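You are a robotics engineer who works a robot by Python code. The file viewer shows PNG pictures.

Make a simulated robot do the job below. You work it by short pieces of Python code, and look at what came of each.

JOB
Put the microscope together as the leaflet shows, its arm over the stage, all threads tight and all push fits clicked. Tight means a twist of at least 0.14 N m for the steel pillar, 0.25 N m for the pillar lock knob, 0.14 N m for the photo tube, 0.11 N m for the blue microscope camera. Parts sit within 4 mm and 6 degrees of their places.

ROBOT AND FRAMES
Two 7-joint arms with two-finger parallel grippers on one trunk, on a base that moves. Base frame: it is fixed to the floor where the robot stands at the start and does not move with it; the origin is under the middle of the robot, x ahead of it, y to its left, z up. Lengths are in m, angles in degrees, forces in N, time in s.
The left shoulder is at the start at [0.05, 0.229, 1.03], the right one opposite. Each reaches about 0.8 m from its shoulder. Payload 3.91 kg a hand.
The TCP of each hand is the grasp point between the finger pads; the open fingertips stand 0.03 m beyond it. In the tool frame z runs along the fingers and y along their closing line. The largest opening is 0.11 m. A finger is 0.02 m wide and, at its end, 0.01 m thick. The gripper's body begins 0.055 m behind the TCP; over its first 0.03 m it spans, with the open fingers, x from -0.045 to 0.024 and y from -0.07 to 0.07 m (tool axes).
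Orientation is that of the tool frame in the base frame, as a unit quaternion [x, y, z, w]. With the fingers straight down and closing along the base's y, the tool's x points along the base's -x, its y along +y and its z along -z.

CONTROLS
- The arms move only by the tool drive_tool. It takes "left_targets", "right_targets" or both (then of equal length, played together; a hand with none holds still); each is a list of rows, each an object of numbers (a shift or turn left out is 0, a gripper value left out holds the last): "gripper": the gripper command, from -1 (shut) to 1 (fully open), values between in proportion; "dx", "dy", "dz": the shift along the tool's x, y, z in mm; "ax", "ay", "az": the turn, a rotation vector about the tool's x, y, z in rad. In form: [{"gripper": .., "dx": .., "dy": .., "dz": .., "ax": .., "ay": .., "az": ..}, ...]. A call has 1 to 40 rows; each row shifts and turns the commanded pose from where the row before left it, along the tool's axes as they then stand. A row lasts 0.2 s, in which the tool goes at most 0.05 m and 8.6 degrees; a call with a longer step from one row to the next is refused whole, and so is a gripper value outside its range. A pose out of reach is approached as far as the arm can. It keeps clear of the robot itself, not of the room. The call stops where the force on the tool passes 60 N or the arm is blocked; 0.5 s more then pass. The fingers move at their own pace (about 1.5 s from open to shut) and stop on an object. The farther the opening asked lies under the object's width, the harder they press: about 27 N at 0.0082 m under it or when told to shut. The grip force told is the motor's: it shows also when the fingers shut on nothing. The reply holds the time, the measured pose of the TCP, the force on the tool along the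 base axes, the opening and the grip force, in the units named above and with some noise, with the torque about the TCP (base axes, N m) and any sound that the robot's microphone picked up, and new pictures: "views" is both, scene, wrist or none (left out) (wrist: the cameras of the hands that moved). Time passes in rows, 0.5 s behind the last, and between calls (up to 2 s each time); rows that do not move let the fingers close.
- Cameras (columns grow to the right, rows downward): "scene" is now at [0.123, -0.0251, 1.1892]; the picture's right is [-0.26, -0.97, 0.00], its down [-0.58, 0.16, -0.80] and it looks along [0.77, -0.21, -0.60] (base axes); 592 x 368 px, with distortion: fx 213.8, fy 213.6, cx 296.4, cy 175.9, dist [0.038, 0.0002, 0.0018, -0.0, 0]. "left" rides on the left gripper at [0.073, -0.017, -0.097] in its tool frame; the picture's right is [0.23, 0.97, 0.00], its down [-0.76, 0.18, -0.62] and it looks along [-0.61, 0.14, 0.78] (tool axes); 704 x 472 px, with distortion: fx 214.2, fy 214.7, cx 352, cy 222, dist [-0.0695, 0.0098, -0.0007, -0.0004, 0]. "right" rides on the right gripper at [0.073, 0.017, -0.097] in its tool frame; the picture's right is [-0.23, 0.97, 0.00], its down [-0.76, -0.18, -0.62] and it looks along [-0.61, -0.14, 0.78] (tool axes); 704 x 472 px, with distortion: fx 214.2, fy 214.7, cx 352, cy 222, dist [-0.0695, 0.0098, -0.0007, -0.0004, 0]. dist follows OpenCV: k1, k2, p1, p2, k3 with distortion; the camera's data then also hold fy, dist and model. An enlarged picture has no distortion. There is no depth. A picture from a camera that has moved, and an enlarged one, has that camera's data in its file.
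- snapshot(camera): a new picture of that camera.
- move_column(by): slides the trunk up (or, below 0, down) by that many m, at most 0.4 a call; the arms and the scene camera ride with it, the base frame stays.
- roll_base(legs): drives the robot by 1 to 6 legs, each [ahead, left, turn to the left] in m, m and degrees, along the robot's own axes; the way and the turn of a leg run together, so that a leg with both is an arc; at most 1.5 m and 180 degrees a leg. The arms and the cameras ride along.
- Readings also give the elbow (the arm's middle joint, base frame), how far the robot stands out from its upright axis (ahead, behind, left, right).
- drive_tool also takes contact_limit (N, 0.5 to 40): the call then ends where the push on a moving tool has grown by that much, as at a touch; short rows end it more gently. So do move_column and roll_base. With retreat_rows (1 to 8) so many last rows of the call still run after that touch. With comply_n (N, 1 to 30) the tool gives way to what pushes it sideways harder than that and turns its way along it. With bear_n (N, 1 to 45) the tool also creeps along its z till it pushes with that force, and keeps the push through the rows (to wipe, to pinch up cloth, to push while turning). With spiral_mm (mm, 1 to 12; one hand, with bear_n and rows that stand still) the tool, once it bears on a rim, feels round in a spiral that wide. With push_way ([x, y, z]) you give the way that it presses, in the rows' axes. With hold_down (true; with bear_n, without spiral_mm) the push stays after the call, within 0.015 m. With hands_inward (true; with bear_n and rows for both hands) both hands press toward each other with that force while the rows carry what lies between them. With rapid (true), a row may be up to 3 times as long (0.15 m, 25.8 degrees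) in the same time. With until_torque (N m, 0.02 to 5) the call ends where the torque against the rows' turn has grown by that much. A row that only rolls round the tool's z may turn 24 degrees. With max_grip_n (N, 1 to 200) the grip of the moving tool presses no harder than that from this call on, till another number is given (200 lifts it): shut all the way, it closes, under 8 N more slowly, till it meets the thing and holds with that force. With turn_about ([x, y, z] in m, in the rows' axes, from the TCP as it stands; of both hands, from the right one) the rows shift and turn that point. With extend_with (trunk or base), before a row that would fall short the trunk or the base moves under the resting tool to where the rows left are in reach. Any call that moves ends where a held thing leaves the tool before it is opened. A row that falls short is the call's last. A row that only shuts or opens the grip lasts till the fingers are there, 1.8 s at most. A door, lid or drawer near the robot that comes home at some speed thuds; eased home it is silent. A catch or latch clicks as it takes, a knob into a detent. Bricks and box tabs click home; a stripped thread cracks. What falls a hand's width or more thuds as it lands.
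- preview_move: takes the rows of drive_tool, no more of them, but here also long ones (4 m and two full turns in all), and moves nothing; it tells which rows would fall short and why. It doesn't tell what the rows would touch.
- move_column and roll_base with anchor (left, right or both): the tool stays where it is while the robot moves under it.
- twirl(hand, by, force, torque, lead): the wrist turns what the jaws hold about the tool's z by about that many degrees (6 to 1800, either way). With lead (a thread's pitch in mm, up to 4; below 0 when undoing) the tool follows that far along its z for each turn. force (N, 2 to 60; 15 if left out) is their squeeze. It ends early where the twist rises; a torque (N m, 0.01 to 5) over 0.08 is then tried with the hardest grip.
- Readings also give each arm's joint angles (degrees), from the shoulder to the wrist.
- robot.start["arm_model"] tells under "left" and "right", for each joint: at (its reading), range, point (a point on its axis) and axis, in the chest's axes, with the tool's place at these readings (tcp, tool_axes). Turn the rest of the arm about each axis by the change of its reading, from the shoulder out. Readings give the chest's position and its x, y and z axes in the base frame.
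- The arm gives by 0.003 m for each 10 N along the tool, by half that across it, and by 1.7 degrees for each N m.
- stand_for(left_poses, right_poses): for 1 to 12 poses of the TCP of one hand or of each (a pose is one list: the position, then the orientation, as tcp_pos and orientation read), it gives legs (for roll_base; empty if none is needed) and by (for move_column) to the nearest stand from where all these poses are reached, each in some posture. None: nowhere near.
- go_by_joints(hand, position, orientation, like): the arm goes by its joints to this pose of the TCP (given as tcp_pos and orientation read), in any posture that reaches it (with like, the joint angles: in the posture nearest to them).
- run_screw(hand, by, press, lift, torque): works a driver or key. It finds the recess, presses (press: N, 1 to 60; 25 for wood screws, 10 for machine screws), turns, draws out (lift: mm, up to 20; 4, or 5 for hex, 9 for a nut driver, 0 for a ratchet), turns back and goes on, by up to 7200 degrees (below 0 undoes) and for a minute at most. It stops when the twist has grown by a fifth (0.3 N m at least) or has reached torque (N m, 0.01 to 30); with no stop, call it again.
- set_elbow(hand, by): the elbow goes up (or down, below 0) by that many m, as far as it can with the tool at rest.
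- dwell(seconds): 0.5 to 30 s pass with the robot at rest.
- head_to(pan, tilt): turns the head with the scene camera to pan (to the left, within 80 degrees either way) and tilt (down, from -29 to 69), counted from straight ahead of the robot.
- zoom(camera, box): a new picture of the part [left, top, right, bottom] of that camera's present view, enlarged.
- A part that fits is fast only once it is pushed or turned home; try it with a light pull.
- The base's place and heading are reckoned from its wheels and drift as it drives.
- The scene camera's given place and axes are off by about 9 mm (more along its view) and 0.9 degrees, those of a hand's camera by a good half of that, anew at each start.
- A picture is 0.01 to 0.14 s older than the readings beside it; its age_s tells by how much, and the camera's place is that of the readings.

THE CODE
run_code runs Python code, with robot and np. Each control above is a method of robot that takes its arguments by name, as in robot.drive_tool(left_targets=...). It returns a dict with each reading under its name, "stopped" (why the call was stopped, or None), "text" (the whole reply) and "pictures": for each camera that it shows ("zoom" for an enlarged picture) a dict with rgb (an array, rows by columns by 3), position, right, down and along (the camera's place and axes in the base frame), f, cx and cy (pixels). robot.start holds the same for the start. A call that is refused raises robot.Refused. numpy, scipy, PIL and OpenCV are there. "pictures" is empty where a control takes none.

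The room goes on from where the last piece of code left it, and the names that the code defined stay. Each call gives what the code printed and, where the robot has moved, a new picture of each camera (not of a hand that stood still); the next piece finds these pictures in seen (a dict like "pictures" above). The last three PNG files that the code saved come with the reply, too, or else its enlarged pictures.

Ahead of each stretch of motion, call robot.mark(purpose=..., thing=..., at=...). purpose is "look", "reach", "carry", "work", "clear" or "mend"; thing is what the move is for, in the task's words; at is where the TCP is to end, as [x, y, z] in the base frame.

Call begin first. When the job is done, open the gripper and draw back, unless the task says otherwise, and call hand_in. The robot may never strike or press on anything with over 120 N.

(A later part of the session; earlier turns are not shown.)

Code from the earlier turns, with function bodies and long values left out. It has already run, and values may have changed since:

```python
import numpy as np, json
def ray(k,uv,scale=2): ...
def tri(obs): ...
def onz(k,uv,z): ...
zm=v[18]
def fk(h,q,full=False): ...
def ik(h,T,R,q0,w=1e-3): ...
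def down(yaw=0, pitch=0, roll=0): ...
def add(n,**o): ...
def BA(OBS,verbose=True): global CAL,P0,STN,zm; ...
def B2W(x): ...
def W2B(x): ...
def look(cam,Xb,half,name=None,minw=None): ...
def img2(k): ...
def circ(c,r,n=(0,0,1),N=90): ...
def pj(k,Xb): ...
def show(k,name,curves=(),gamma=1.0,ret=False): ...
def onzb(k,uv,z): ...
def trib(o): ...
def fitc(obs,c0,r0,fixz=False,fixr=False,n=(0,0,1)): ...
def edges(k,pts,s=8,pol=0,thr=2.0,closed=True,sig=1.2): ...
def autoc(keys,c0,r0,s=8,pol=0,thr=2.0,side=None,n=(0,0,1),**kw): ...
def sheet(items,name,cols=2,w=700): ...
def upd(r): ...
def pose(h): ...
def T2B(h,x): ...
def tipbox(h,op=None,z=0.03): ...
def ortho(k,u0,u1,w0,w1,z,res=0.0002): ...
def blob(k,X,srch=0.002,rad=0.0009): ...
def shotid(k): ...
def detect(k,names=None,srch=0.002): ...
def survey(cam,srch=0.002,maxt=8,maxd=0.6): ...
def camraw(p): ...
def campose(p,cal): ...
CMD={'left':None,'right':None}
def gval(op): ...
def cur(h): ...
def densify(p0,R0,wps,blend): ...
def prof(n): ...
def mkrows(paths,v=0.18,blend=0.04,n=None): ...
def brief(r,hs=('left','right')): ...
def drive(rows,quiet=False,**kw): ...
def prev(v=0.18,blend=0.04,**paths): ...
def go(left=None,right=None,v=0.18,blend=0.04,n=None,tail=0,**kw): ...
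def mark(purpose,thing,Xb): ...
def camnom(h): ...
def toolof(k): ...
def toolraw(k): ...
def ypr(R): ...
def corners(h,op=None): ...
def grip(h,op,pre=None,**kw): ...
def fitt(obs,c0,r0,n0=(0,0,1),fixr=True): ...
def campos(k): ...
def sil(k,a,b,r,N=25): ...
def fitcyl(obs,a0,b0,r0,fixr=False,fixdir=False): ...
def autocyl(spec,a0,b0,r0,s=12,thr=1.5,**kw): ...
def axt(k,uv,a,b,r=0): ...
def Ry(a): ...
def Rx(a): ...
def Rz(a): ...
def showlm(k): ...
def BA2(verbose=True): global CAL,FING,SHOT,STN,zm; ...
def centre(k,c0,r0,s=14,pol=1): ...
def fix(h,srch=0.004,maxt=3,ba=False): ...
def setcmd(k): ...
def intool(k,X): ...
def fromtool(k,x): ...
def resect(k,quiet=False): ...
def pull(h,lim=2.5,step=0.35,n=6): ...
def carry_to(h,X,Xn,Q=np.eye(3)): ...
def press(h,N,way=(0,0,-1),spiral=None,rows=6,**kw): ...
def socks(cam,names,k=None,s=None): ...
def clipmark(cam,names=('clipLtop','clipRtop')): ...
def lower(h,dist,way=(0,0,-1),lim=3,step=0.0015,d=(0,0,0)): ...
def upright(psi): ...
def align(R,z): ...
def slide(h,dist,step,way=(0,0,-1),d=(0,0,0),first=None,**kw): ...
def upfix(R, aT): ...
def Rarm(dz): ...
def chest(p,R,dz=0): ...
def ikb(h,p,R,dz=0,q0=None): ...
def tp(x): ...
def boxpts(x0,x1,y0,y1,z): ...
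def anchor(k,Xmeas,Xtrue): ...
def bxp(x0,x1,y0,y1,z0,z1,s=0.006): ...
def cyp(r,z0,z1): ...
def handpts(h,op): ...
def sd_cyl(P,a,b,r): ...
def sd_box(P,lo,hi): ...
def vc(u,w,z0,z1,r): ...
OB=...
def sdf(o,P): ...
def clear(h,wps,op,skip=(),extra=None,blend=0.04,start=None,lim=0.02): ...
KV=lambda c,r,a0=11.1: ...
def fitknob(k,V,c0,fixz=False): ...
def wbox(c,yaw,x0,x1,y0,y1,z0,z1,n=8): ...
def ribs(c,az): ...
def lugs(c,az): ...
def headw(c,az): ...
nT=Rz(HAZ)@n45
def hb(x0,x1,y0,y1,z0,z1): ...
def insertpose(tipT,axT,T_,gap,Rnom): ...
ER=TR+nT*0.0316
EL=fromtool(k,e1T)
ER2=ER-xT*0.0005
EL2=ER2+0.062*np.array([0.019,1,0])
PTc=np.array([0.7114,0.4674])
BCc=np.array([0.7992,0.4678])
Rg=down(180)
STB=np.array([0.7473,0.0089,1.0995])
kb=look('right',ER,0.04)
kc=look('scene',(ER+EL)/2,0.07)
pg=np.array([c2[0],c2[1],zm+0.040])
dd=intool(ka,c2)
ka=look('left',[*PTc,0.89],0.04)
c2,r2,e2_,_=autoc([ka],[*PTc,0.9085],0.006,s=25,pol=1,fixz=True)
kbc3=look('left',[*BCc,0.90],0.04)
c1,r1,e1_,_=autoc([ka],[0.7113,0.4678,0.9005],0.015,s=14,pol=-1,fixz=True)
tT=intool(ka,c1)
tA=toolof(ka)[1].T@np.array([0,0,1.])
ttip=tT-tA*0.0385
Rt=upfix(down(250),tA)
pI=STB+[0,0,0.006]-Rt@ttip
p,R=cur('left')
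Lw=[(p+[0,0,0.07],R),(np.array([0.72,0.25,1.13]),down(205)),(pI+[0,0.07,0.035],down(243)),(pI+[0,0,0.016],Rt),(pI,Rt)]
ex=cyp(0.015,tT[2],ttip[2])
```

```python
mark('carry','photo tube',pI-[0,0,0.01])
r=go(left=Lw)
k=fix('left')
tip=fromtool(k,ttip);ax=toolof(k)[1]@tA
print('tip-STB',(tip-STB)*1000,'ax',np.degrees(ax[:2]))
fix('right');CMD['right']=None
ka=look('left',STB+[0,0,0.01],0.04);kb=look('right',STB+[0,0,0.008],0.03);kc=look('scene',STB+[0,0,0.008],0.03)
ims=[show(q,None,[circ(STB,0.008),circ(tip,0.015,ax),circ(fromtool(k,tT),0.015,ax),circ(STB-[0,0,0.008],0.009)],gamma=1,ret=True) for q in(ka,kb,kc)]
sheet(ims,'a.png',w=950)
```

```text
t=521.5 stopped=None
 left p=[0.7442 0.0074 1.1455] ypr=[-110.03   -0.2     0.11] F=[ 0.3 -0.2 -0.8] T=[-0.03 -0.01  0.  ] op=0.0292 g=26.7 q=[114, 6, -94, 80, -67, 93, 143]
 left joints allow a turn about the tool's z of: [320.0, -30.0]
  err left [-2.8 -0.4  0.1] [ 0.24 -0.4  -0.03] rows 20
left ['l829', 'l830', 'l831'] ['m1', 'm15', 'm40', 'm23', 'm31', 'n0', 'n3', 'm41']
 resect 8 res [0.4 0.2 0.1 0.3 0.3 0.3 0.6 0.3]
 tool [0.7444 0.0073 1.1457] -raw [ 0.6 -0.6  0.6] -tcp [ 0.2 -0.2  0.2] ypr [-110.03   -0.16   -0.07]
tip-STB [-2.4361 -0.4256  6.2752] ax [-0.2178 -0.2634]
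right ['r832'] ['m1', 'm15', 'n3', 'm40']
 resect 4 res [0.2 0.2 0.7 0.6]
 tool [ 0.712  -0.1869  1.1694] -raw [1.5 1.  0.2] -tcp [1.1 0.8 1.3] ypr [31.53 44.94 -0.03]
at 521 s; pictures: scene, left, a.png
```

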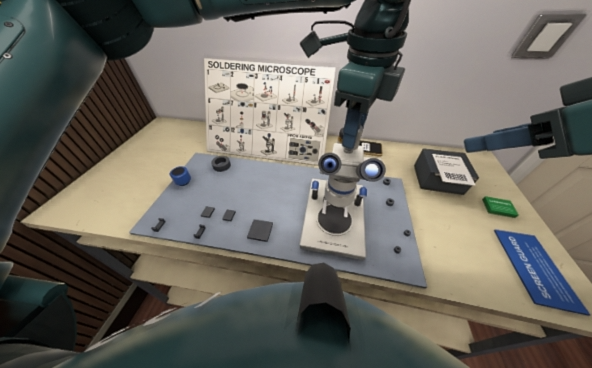

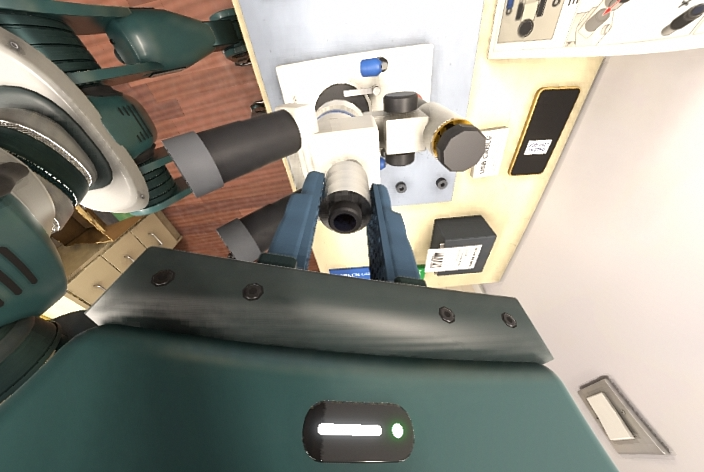

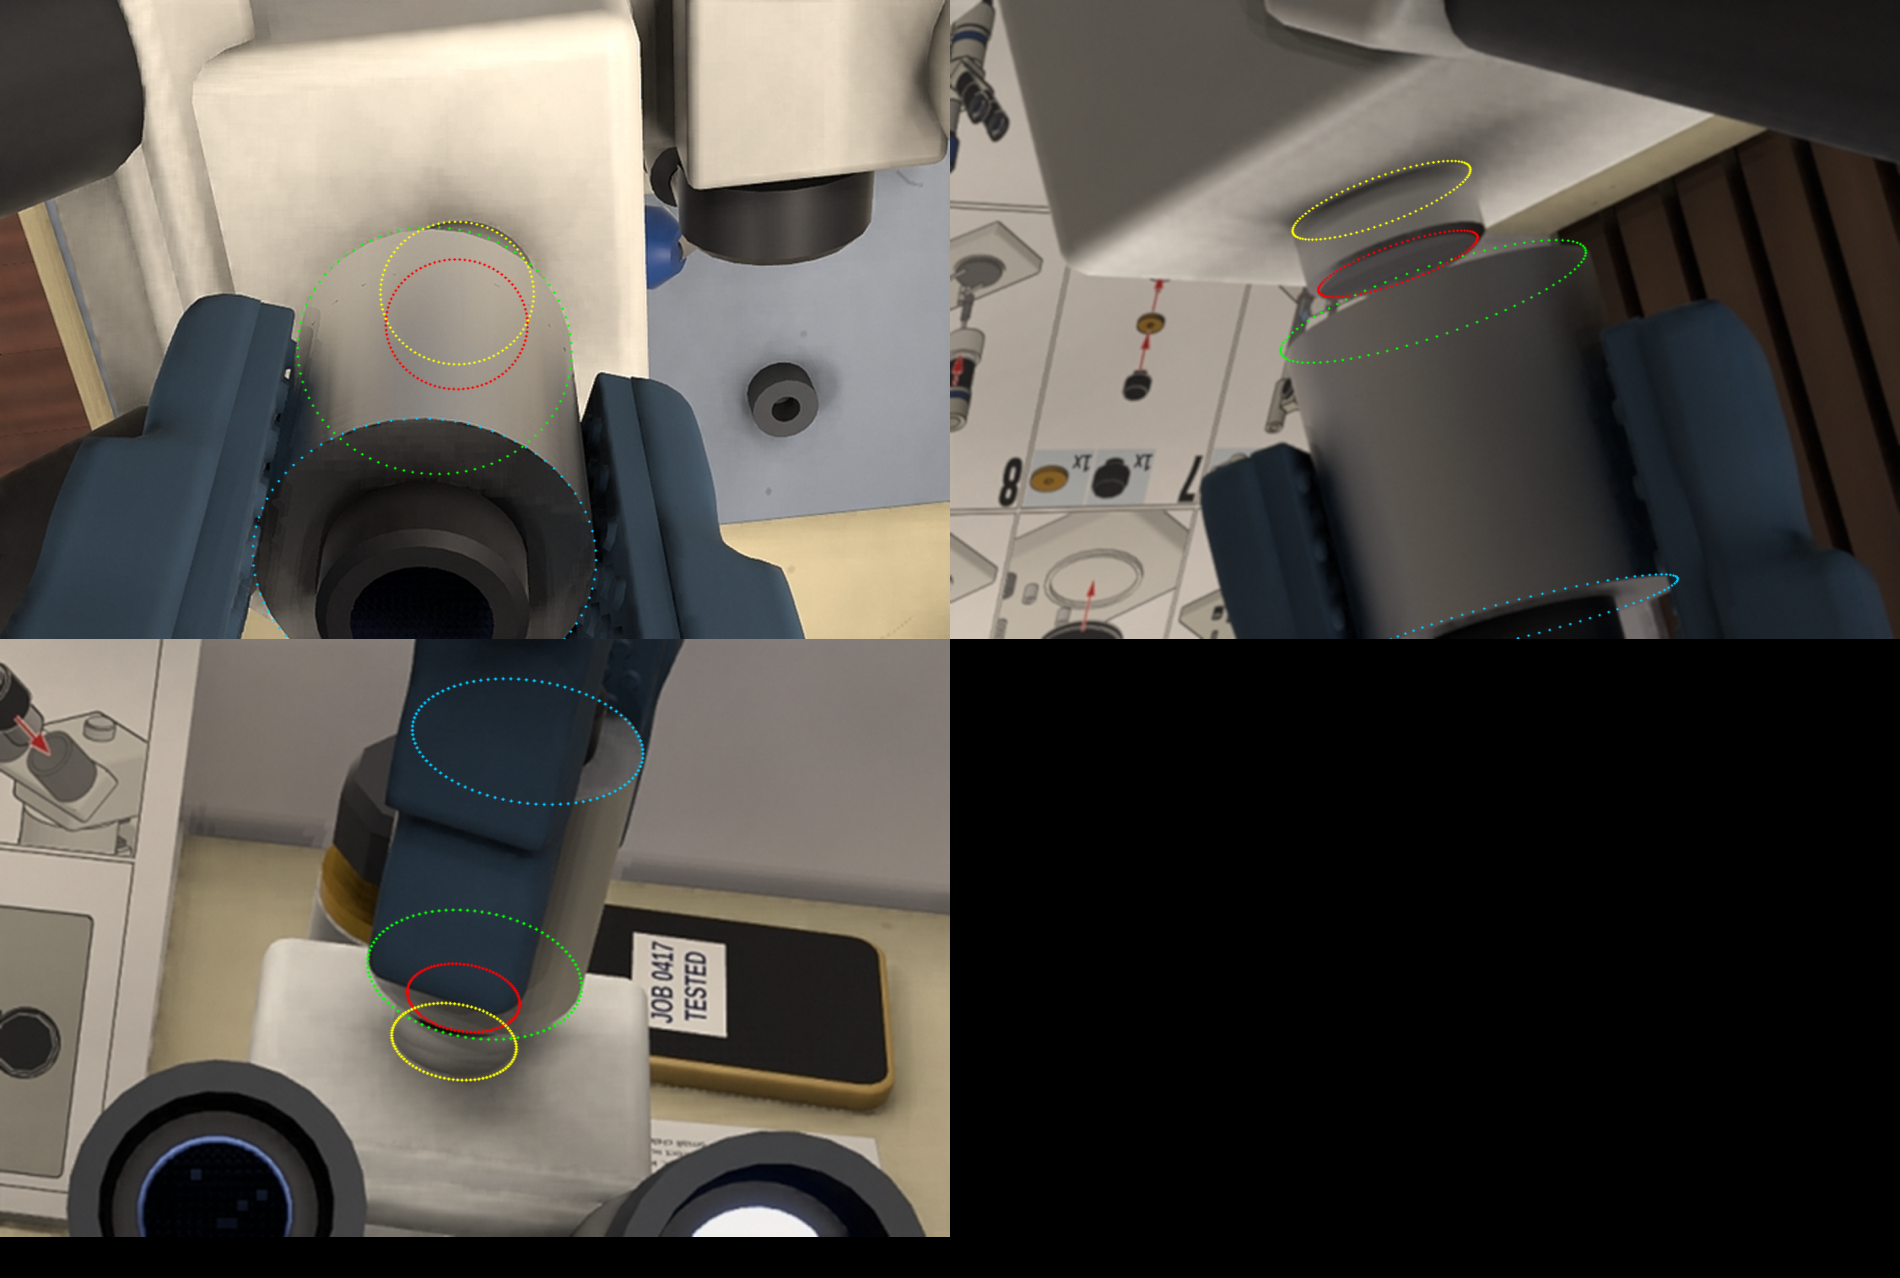

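```python
pI=STB+[0.0002,0,0.0025]-Rt@ttip
r=go(left=[(pI,Rt)],n=3,tail=1)
k=fix('left')
tip=fromtool(k,ttip);ax=toolof(k)[1]@tA
print('tip-STB',(tip-STB)*1000,'ax',np.degrees(ax[:2]))
fix('right');CMD['right']=None
kb=look('right',STB+[0,0,0.003],0.025);kc=look('scene',STB+[0,0,0.003],0.025)
ims=[show(q,None,[circ(STB,0.008),circ(tip,0.015,ax),circ(fromtool(k,tT),0.015,ax),circ(STB-[0,0,0.008],0.009)],gamma=0.8,ret=True) for q in(kb,kc)]
sheet(ims,'a.png',w=950)
```

```text
t=522.4 stopped=None
 left p=[0.7468 0.0091 1.1422] ypr=[-109.88    0.42    0.3 ] F=[-0.4 -0.4 -0.3] T=[ 0.01 -0.01  0.01] op=0.0292 g=27.3 q=[113, 7, -94, 80, -67, 92, 143]
 left joints allow a turn about the tool's z of: [310.0, -30.0]
  err left [-0.4  1.2  0.3] [-0.41 -0.37  0.13] rows 4
left ['l836', 'l837', 'l838'] ['m1', 'm15', 'm40', 'm23', 'm31', 'n0', 'n1', 'n3', 'm41']
 resect 9 res [0.3 0.2 0.2 0.3 0.2 0.3 0.2 0.6 0.1]
 tool [0.7481 0.0087 1.1417] -raw [-1.4  1.6 -0.1] -tcp [ 1.3 -0.4 -0.5] ypr [-110.03    0.39    0.14]
tip-STB [1.2157 0.5744 2.3323] ax [-0.229   0.3304]
right ['r839'] ['m1', 'm15', 'n3', 'm40']
 resect 4 res [0.2 0.1 0.6 0.5]
 tool [ 0.712  -0.187   1.1695] -raw [1.3 0.8 0.3] -tcp [1.1 0.7 1.4] ypr [31.52 44.93 -0.03]
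at 522 s; pictures: scene, left, a.png
```

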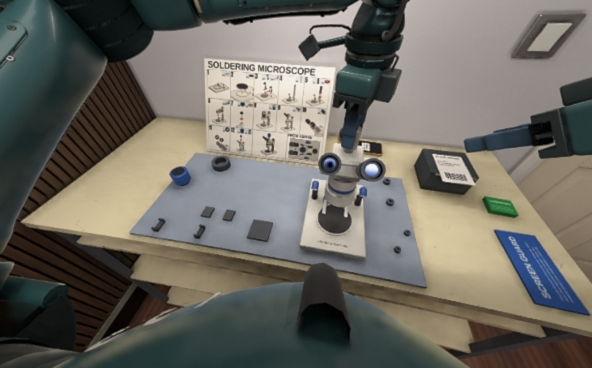

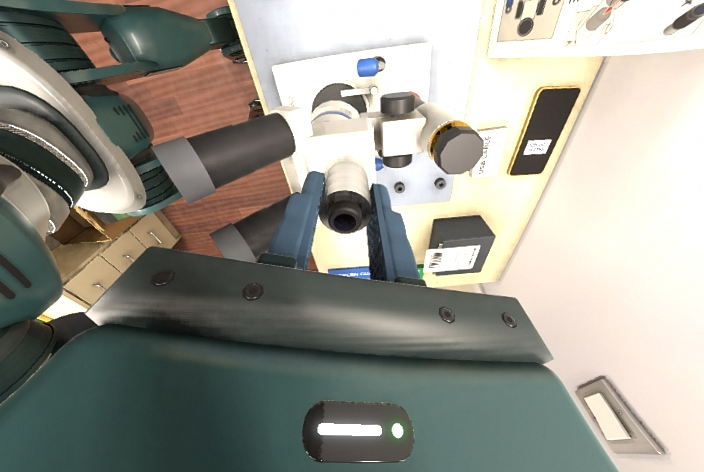

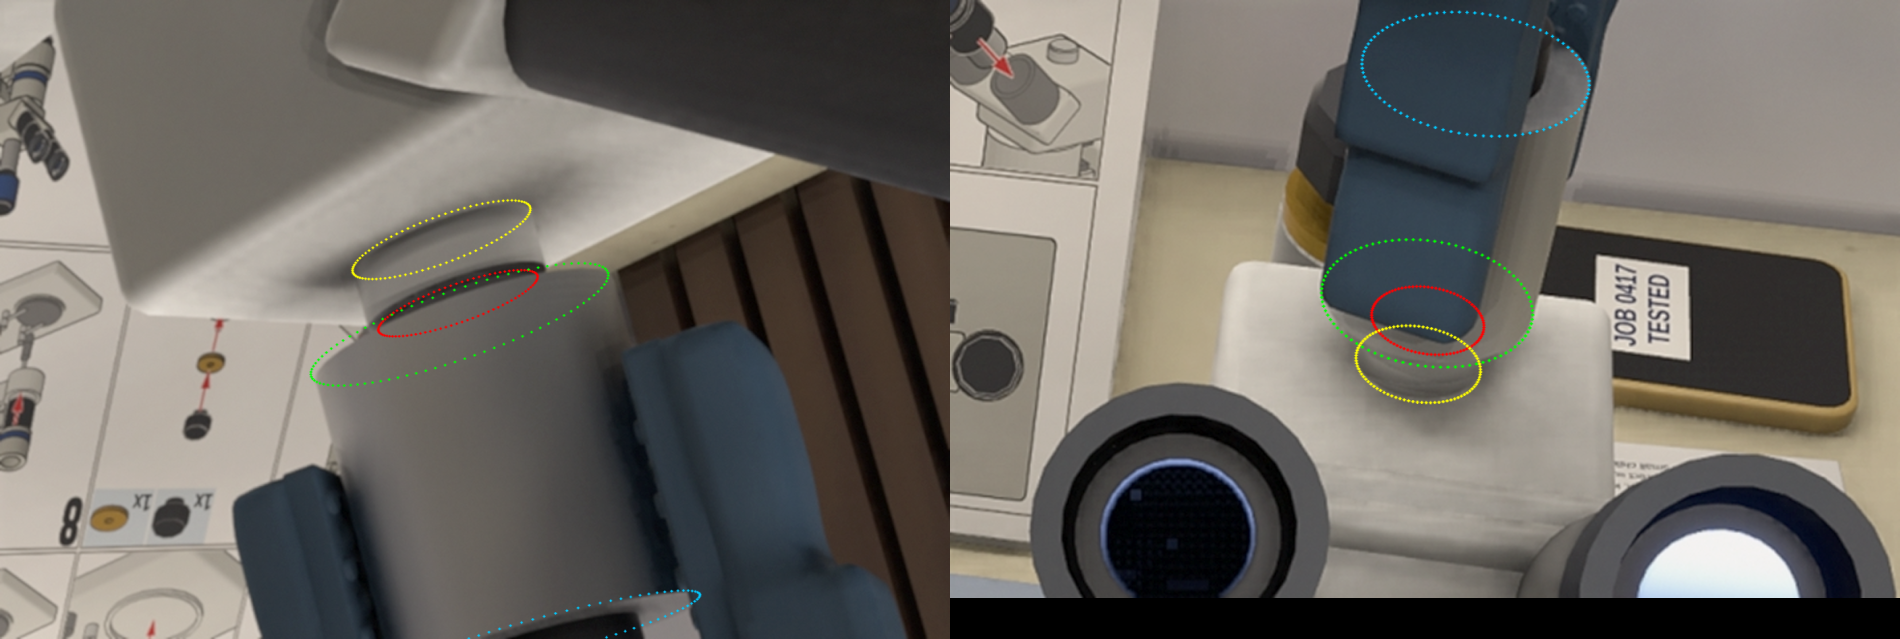

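```python
mark('work','photo tube',pI-[0,0,0.0105])
r=slide('left',0.011,0.001,d=(-0.0008,-0.0006,0),comply_n=1,contact_limit=3)
def tstate(name='a.png'):
    global k,tip,ax
    k=fix('left')
    tip=fromtool(k,ttip);ax=toolof(k)[1]@tA
    print('tip-STB',(tip-STB)*1000,'ax',np.degrees(ax[:2]))
    fix('right');CMD['right']=None
    kb=look('right',STB+[0,0,0.0],0.025);kc=look('scene',STB+[0,0,0.0],0.025)
    ims=[show(q,None,[circ(tip,0.015,ax),circ(STB-[0,0,0.008],0.015)],gamma=0.8,ret=True) for q in(kb,kc)]
    sheet(ims,name,w=950)
tstate()
```

```text
t=525.1 stopped=stopped in row 11 (left hand): the force on the tool changed by as much as was asked; the commanded pose now lies on the row's line, as far along as the tool got
 left p=[0.7468 0.0077 1.1346] ypr=[-110.03    0.15    0.05] F=[-1.1 -0.3 -0.2] T=[0.02 0.03 0.02] op=0.0292 g=27.4 q=[112, 7, -95, 81, -68, 91, 143]
 left joints allow a turn about the tool's z of: [310.0, -30.0] | stopped in row 11 (left hand): the force on the tool changed by as much as was asked; the commanded pose now lies on the row's line, as far along as the tool got
  moved mm [-0.1 -1.4 -7.6]
left ['l842', 'l843', 'l844'] ['m1', 'm15', 'm40', 'm23', 'm31', 'n0', 'n1', 'm30']
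 resect 8 res [0.4 0.2 0.6 0.3 0.3 0.1 0.1 0.4]
 tool [0.7473 0.0082 1.1334] -raw [-0.6 -0.2  0.5] -tcp [ 0.5  0.5 -1.2] ypr [-110.06    0.18    0.04]
tip-STB [ 0.4238  0.2761 -5.9451] ax [-0.2106  0.101 ]
right ['r845'] ['m1', 'm15', 'n3', 'm40']
 resect 4 res [0.2 0.3 0.6 0.5]
 tool [ 0.712  -0.1871  1.1693] -raw [1.4 0.8 0.2] -tcp [1.1 0.7 1.3] ypr [31.52 44.93 -0.02]
at 525 s; pictures: scene, left, a.png
```

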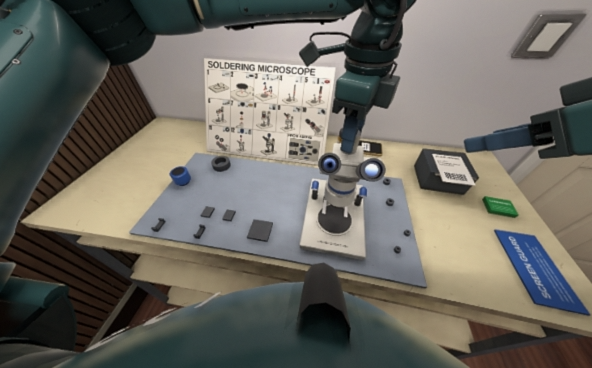

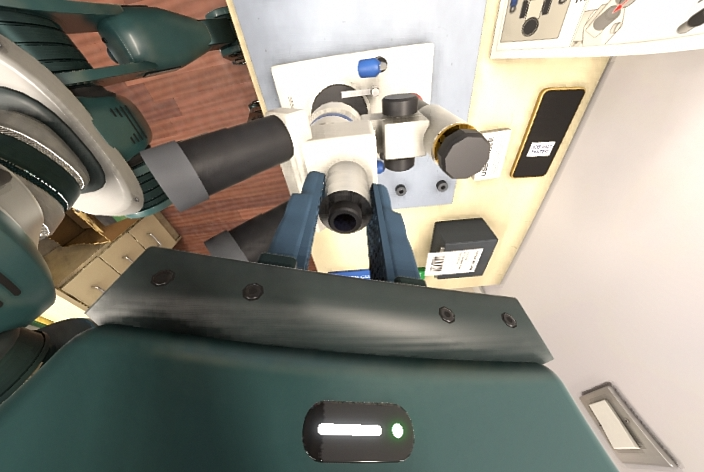

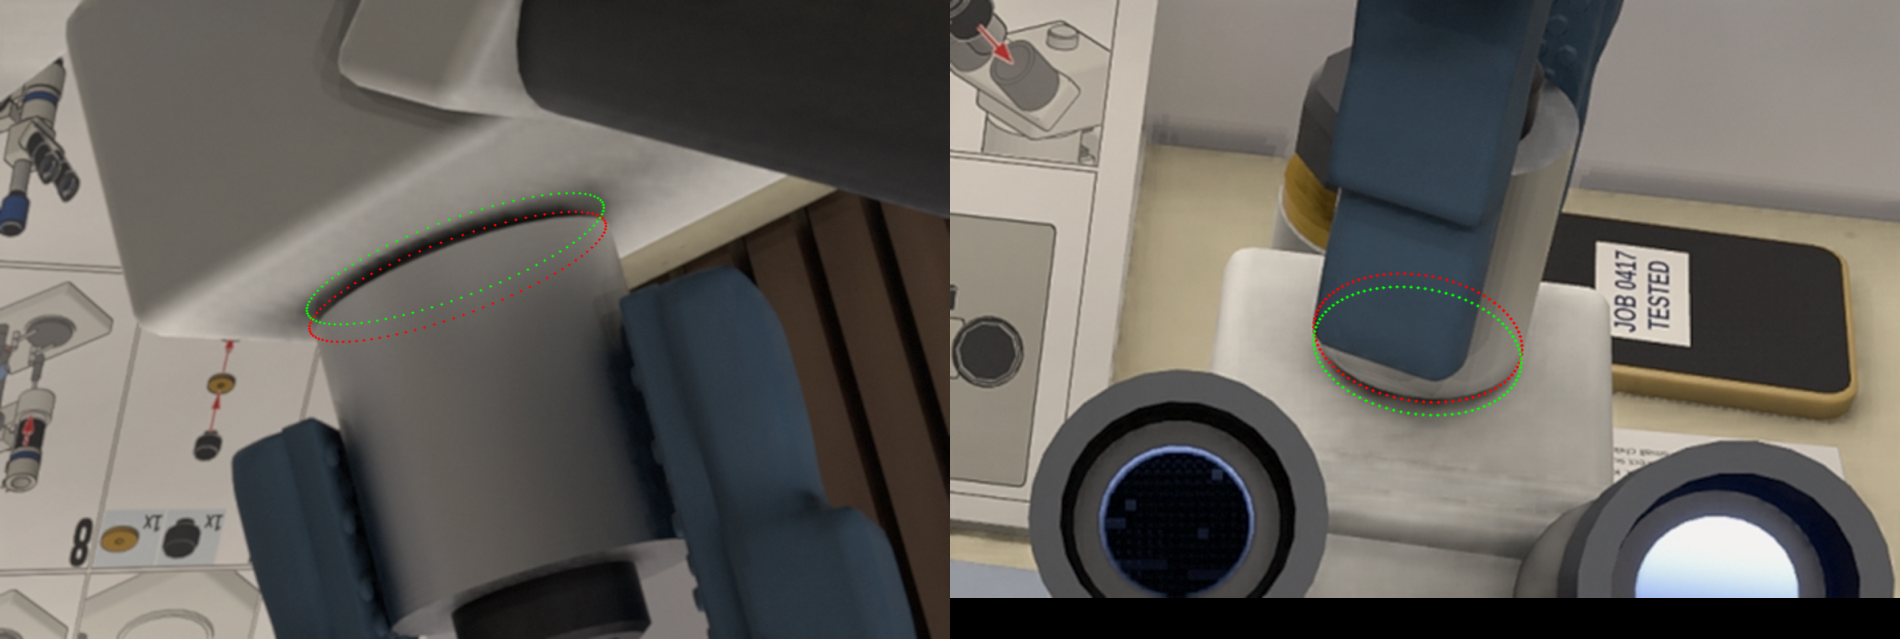

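```python
a=np.radians(22)
rows=[dict(dz=0.6,az=float(a*0.4))]+[dict(dz=0.08+(0.3 if i==0 else 0),az=float(a)) for i in range(11)]+[dict(dz=0.04,az=float(a*0.4))]
r=drive({'left':rows},turn_about=[float(ttip[0]),float(ttip[1]),0.0],until_torque=0.1)
tstate()
```

```text
t=528.1 stopped=None
 left p=[0.749  0.0092 1.1338] ypr=[-9.91 -0.    0.  ] F=[0.1 0.4 2.9] T=[-0.01 -0.2  -0.01] op=0.0292 g=27.0 q=[102, 6, -81, 81, -80, 102, -114]
 left joints allow a turn about the tool's z of: [50.0, -320.0]
left ['l848', 'l849', 'l850'] ['m1', 'm15', 'm24']
 resect 3 res [0.9 1.3 2.1]
 tool [0.7485 0.0106 1.1332] -raw [-0.7  2.8  0.6] -tcp [-0.6  1.4 -0.6] ypr [-9.42  0.09 -0.26]
tip-STB [ 0.0646  1.771  -6.1901] ax [0.087  0.0584]
right ['r851'] ['m1', 'm15', 'n3', 'm40']
 resect 4 res [0.3 0.2 0.6 0.5]
 tool [ 0.7116 -0.1872  1.1695] -raw [1.3 0.8 0.1] -tcp [1.1 0.6 1.1] ypr [31.52 44.94 -0.04]
at 528 s; pictures: scene, left, a.png
```

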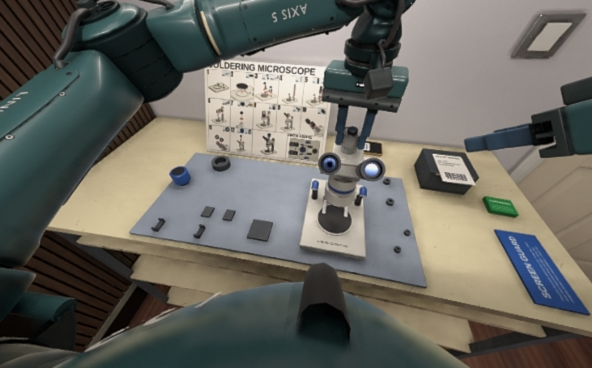

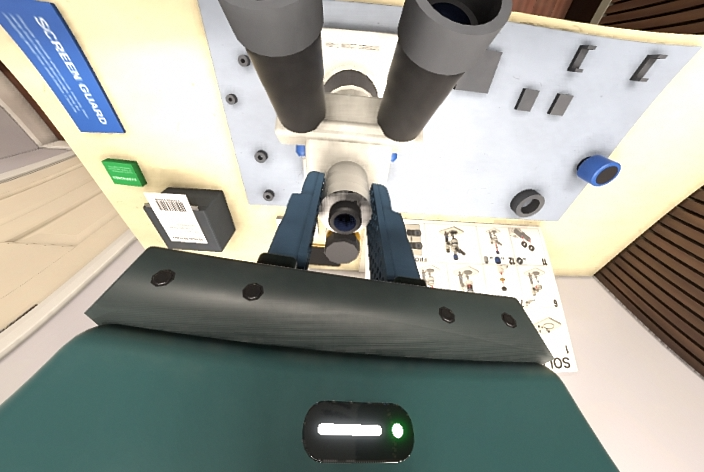

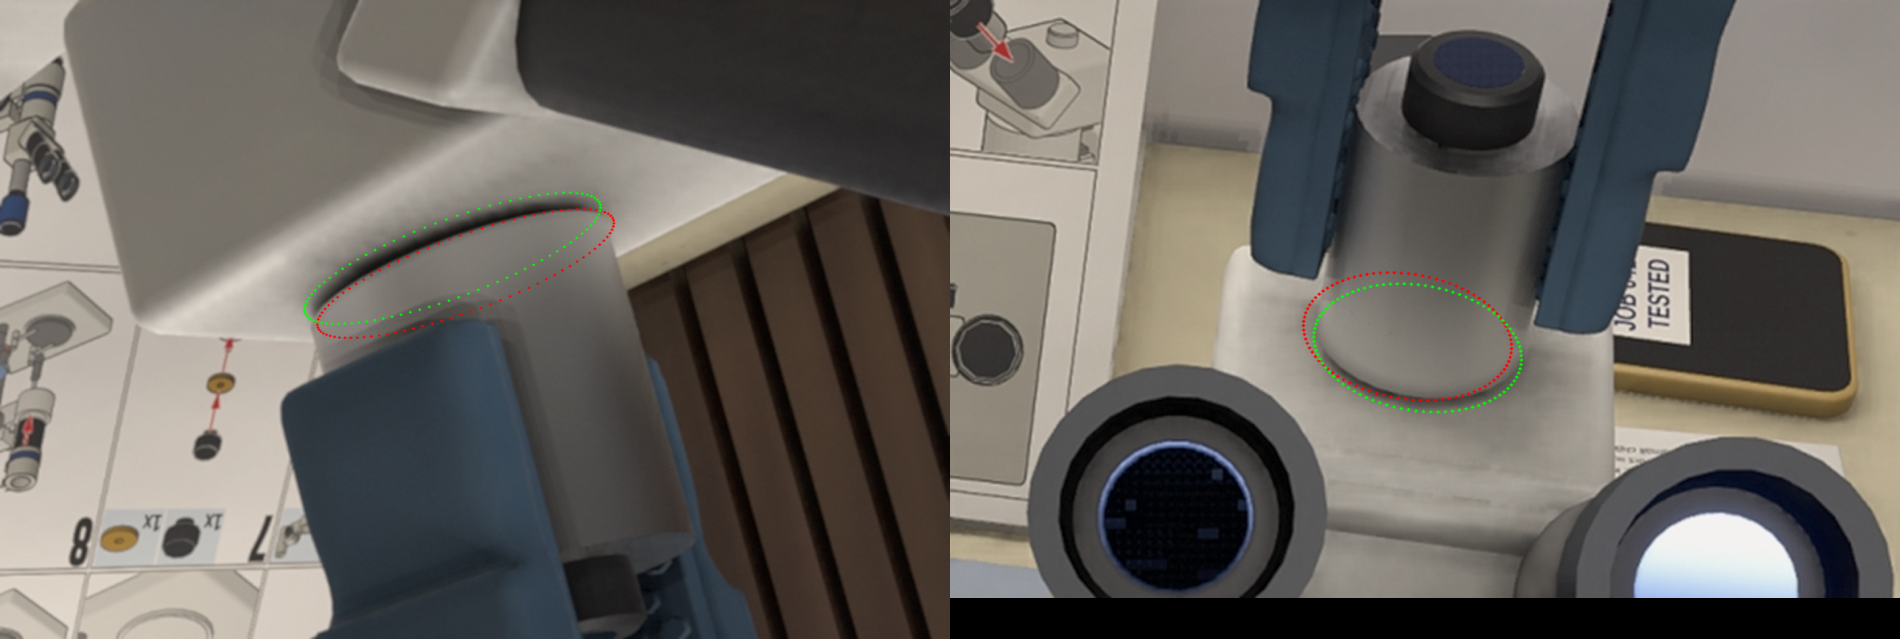

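```python
r=drive({'left':[dict(gripper=gval(0.039))]})
rows=[dict(dx=1.1,dz=-0.6,az=float(-a*0.36))]+[dict(az=float(-a)) for i in range(7)]+[dict(az=float(-a*0.4))]
r=drive({'left':rows})
k=fix('left')
ka=look('left',STB+[0,0,0.03],0.035)
c1,r1,e1_,_=autoc([ka],STB+[0,0,0.032],0.015,s=20,fixz=True);print('shoulder',c1,r1,e1_,intool(ka,c1))
show(ka,'a.png',[circ(c1,r1),circ(c1+[0,0,0.008],0.006),circ(c1-[0,0,0.0385],0.015)],gamma=0.7)
```

```text
t=528.6 stopped=None
 left p=[0.7493 0.0083 1.1315] ypr=[-9.91  0.22  0.05] F=[-0.5 -0.5 -0.4] T=[-0.03  0.    0.  ] op=0.039 g=0.1 q=[102, 6, -81, 81, -80, 102, -114]
 left_mean force: [0.08, 0.04, 1.27] | right_mean force: [0.02, -0.13, -0.29] | left joints allow a turn about the tool's z of: [50.0, -320.0]
t=530.9 stopped=None
 left p=[0.7475 0.009  1.1322] ypr=[161.33  -0.22  -0.07] F=[-0.4 -0.5  0. ] T=[ 0.02  0.04 -0.01] op=0.039 g=0.0 q=[110, 7, -93, 81, -70, 93, 55]
 left joints allow a turn about the tool's z of: [230.0, -150.0]
left ['l854', 'l855', 'l856'] ['m23', 'm24', 'm30', 'n2', 'n7', 'm0', 'm3', 'n5', 'm15', 'm40']
 drop m3
 drop n7
 resect 8 res [0.2 0.3 0.3 0.4 0.6 0.2 0.1 0.1]
 tool [0.7476 0.0088 1.1315] -raw [-1.5 -1.3 -1.3] -tcp [ 0.1 -0.2 -0.7] ypr [161.32  -0.19  -0.04]
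shoulder [0.7473 0.0087 1.1315] 0.014955508390611104 0.17488141452852285 [-0.0003  0.0003 -0.    ]
at 531 s; pictures: scene, left, a.png
```

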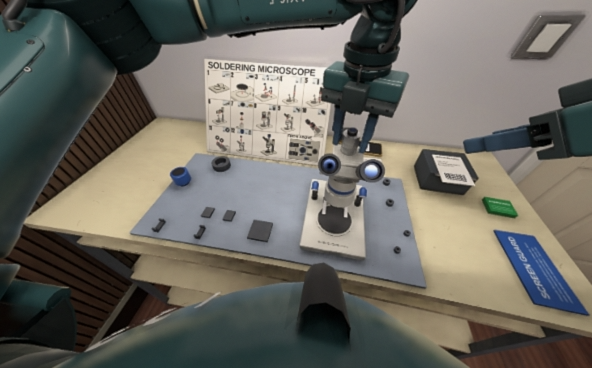

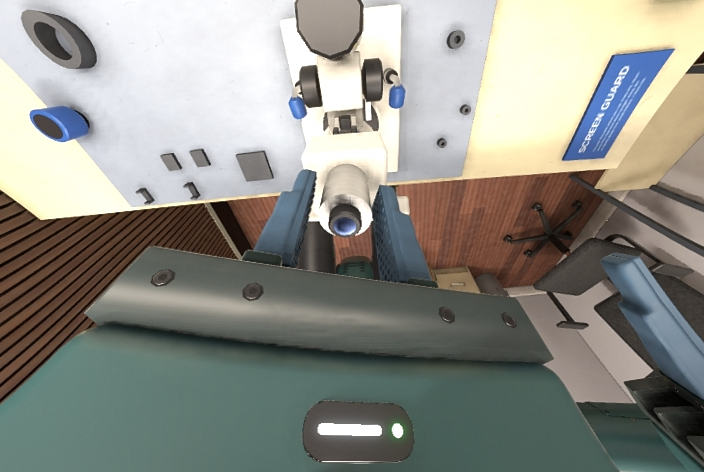

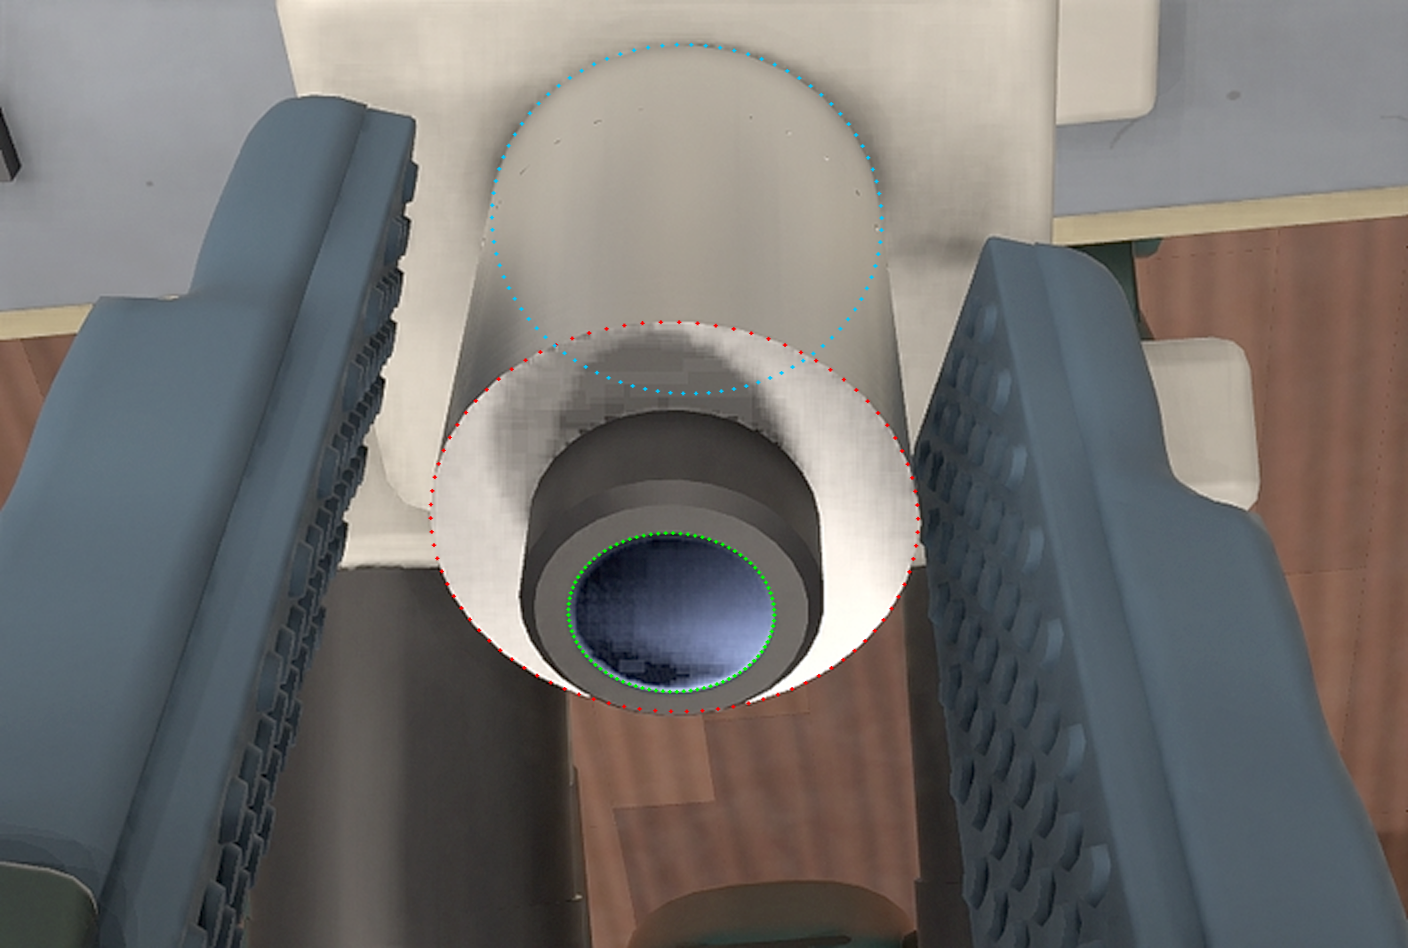

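```python
r=upd(robot.twirl(hand='left',by=1200,force=20,torque=0.2,lead=1.0));CMD['left']=None;brief(r)
print(r['text'][-500:])
k=fix('left')
fix('right');CMD['right']=None
kb=look('right',STB+[0,0,0.01],0.04);kc=look('scene',STB+[0,0,0.0],0.07)
sheet([show(q,None,[circ(STB-[0,0,0.008],0.015),circ(ER2+nT*0.01,0.0169,nT)],gamma=0.8,ret=True) for q in(kb,kc)],'a.png',w=950)
```

```text
t=585.4 stopped=the twist at the wrist rose to the torque asked for
 left p=[0.7472 0.0089 1.1287] ypr=[114.99  -0.34  -0.13] F=[-0.8 -0.3 -0.2] T=[-0.   -0.02 -0.02] op=0.0456 g=0.0 q=[102, 7, -82, 82, -80, 100, 11]
 right p=[ 0.7108 -0.1877  1.1682] ypr=[31.54 44.92 -0.12] F=[0.3 1.  0.3] T=[ 0.   -0.04 -0.01] op=0.048 g=0.0 q=[108, 81, -83, 135, -90, 65, -152]
 left_mean force: [0.09, 0.04, 0.0] | right_mean force: [0.13, 0.18, 0.26] | fingers rolled: 804.0 | strokes: 7 | stopped: the twist at the wrist rose to the torque asked for
right_grasp_force: 0.0
right_joint angles: [108.5, 81.0, -83.4, 134.8, -89.7, 64.7, -152.4]
right_elbow: [0.2891, -0.5812, 1.2148]
trunk travel left (down, up): [-0.413, 0.09]
robot x, y, heading: [0.3104, -0.0374, -14.2]
stands out: [0.51, 0.295, 0.304, 0.595]
chest position: [0.3085, -0.037, 1.193]
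chest axes: [[0.9696, -0.2447, 0.0], [0.2447, 0.9696, 0.0], [0.0, 0.0, 1.0]]
head pan, tilt: [9.9, 45.9]
fingers rolled: 804.0
strokes: 7
stopped: the twist at the wrist rose to the torque asked for
left ['l858', 'l859', 'l860'] ['m0', 'm3', 'n5', 'm28', 'm32']
 drop m3
 resect 4 res [0.1 0.4 0.4 0.3]
 tool [0.7473 0.0083 1.1292] -raw [-2.  -0.4 -1.3] -tcp [ 0.1 -0.6  0.5] ypr [114.81  -0.31  -0.15]
right ['r861'] ['m1', 'm15', 'n3', 'm40']
 resect 4 res [0.3 0.1 0.5 0.5]
 tool [ 0.7119 -0.1871  1.1695] -raw [1.4 0.8 0.3] -tcp [1.1 0.6 1.3] ypr [31.53 44.94 -0.03]
at 585 s; pictures: scene, left, a.png
```

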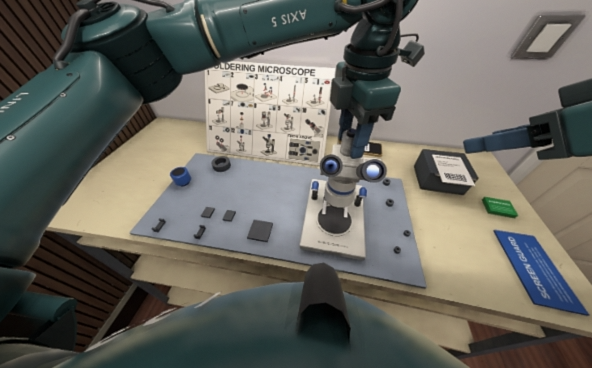

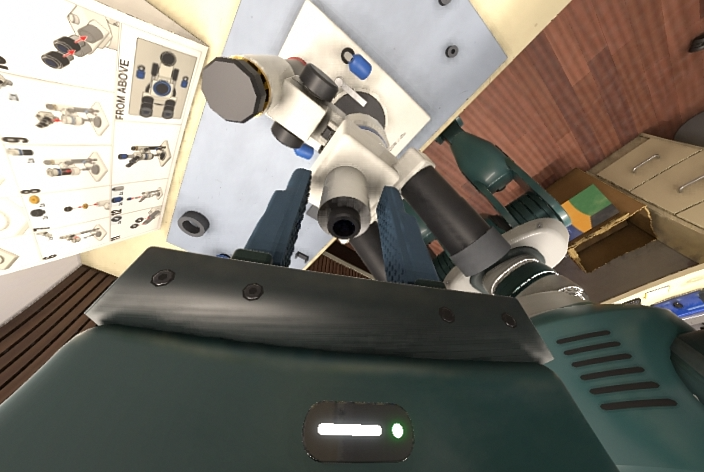

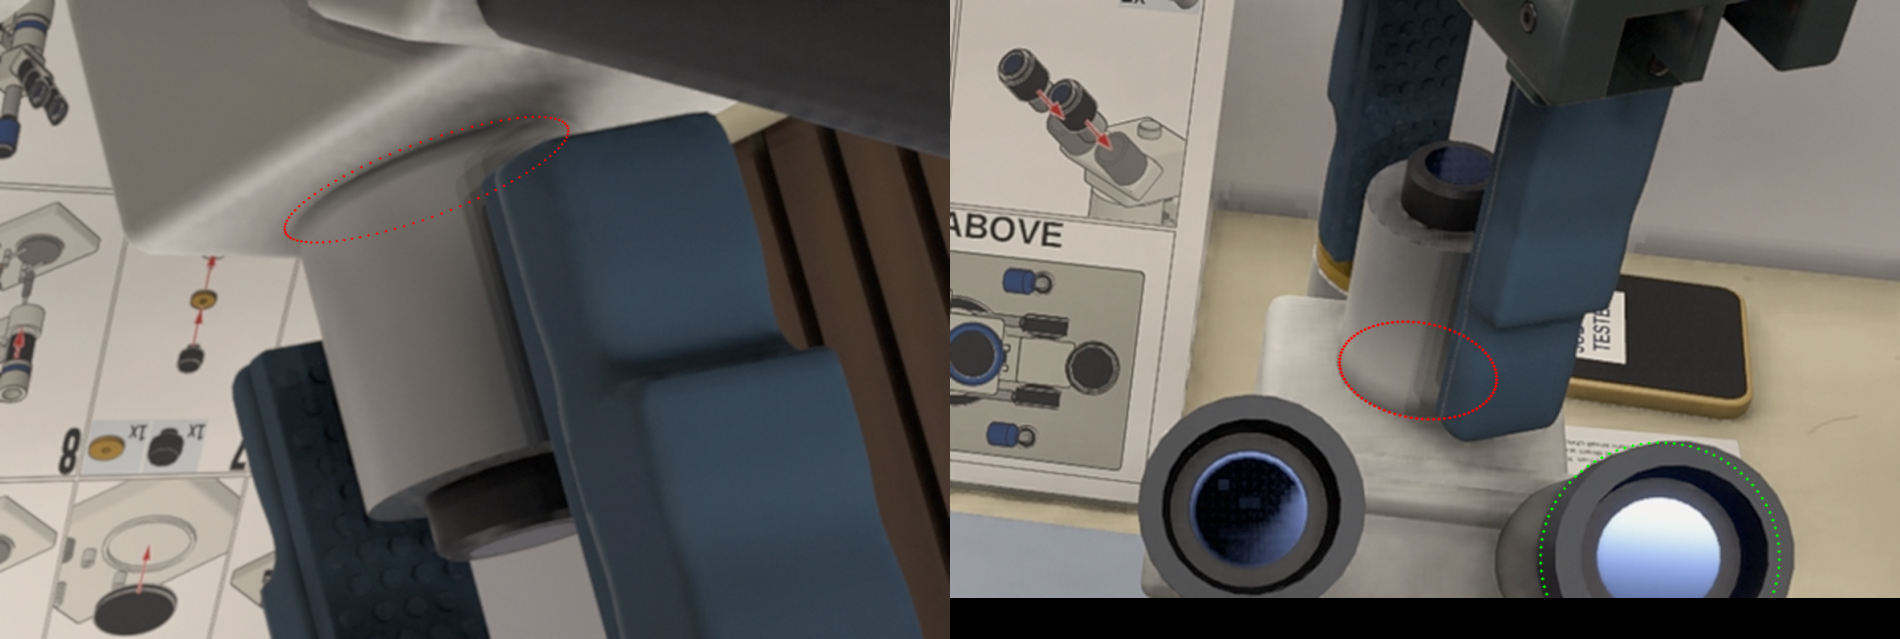

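```python
ka=look('left',STB+[0,0,0.03],0.035)
c1,r1,e1_,_=autoc([ka],STB+[0,0,0.0305],0.015,s=20,fixz=True);print('shoulder',c1,r1,e1_,intool(ka,c1))
kb=look('right',ER2,0.04);kc=look('left',ER2,0.05);kd=look('right',STB+[0,0,0.035],0.025)
cur_=[circ(ER2+nT*0.01,0.0169,nT),circ(EL2+nT*0.01,0.0169,nT),circ(ER2-nT*0.006,0.0169,nT)]
sheet([show(ka,None,[circ(c1,r1),circ(c1+[0,0,0.008],0.006)],gamma=0.7,ret=True),show(kb,None,cur_,gamma=0.7,ret=True),show(kc,None,cur_,gamma=0.7,ret=True),show(kd,None,[circ(c1,r1),circ(c1+[0,0,0.008],0.008)],gamma=0.7,ret=True)],'a.png',w=950)
```

```text
shoulder [0.7469 0.0094 1.13  ] 0.014910732102202387 0.14112304091096595 [-0.0012 -0.0001 -0.0008]
at 585 s; pictures: a.png
```

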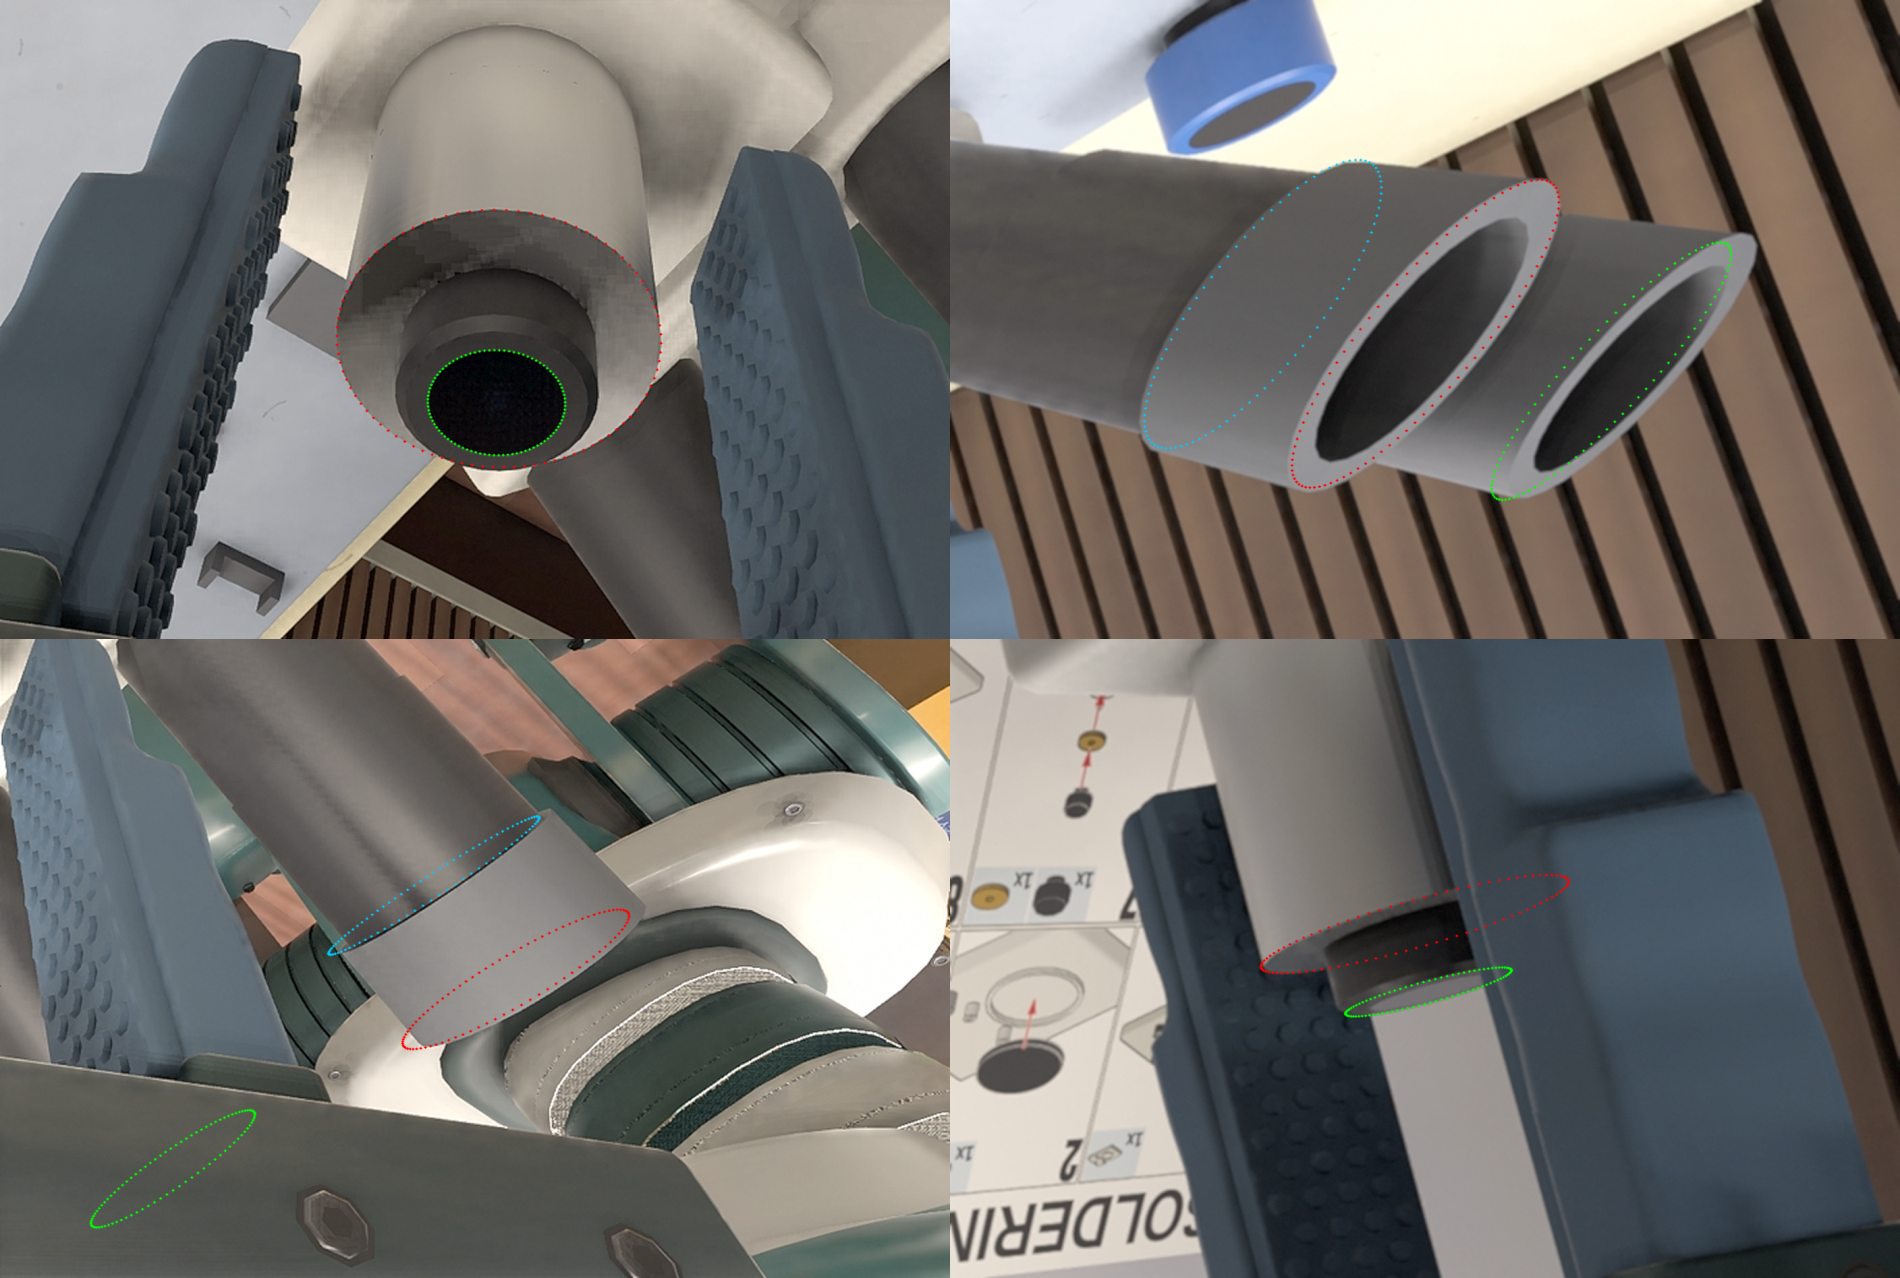

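```python
STB2=np.array([0.7471,0.0091,1.138])
OB['ptM']=vc(STB2[0],STB2[1],1.09,1.130,0.015);OB['ptS']=vc(STB2[0],STB2[1],1.13,1.138,0.009)
p,R=cur('left')
pg=np.array([*BCc,zm+0.046]);Rg=down(180)
Lw=[(p+[0,0,0.06],R),(np.array([0.755,0.10,1.19]),down(130),0.072),(np.array([0.79,0.42,1.05]),down(176)),(pg+[0,0,0.085],Rg),(pg+[0,0,0.042],Rg)]
clear('left',Lw,0.0456);clear('left',Lw[2:],0.072,start=Lw[1][:2]);prev(left=Lw)
```

```text
clear: finger-plateM 3.6@0.00, finger-ptM 7.7@0.00, finger-tR 10.0@0.00, finger-headM 10.1@0.00, finger-ptS 13.6@0.00, finger-stubM 13.8@0.00, finger-bcam 14.1@1.00, finger-eR 19.5@0.00
 clear: finger-bcam 18.6@1.00
20 every row is in reach
at 585 s; pictures: scene
```

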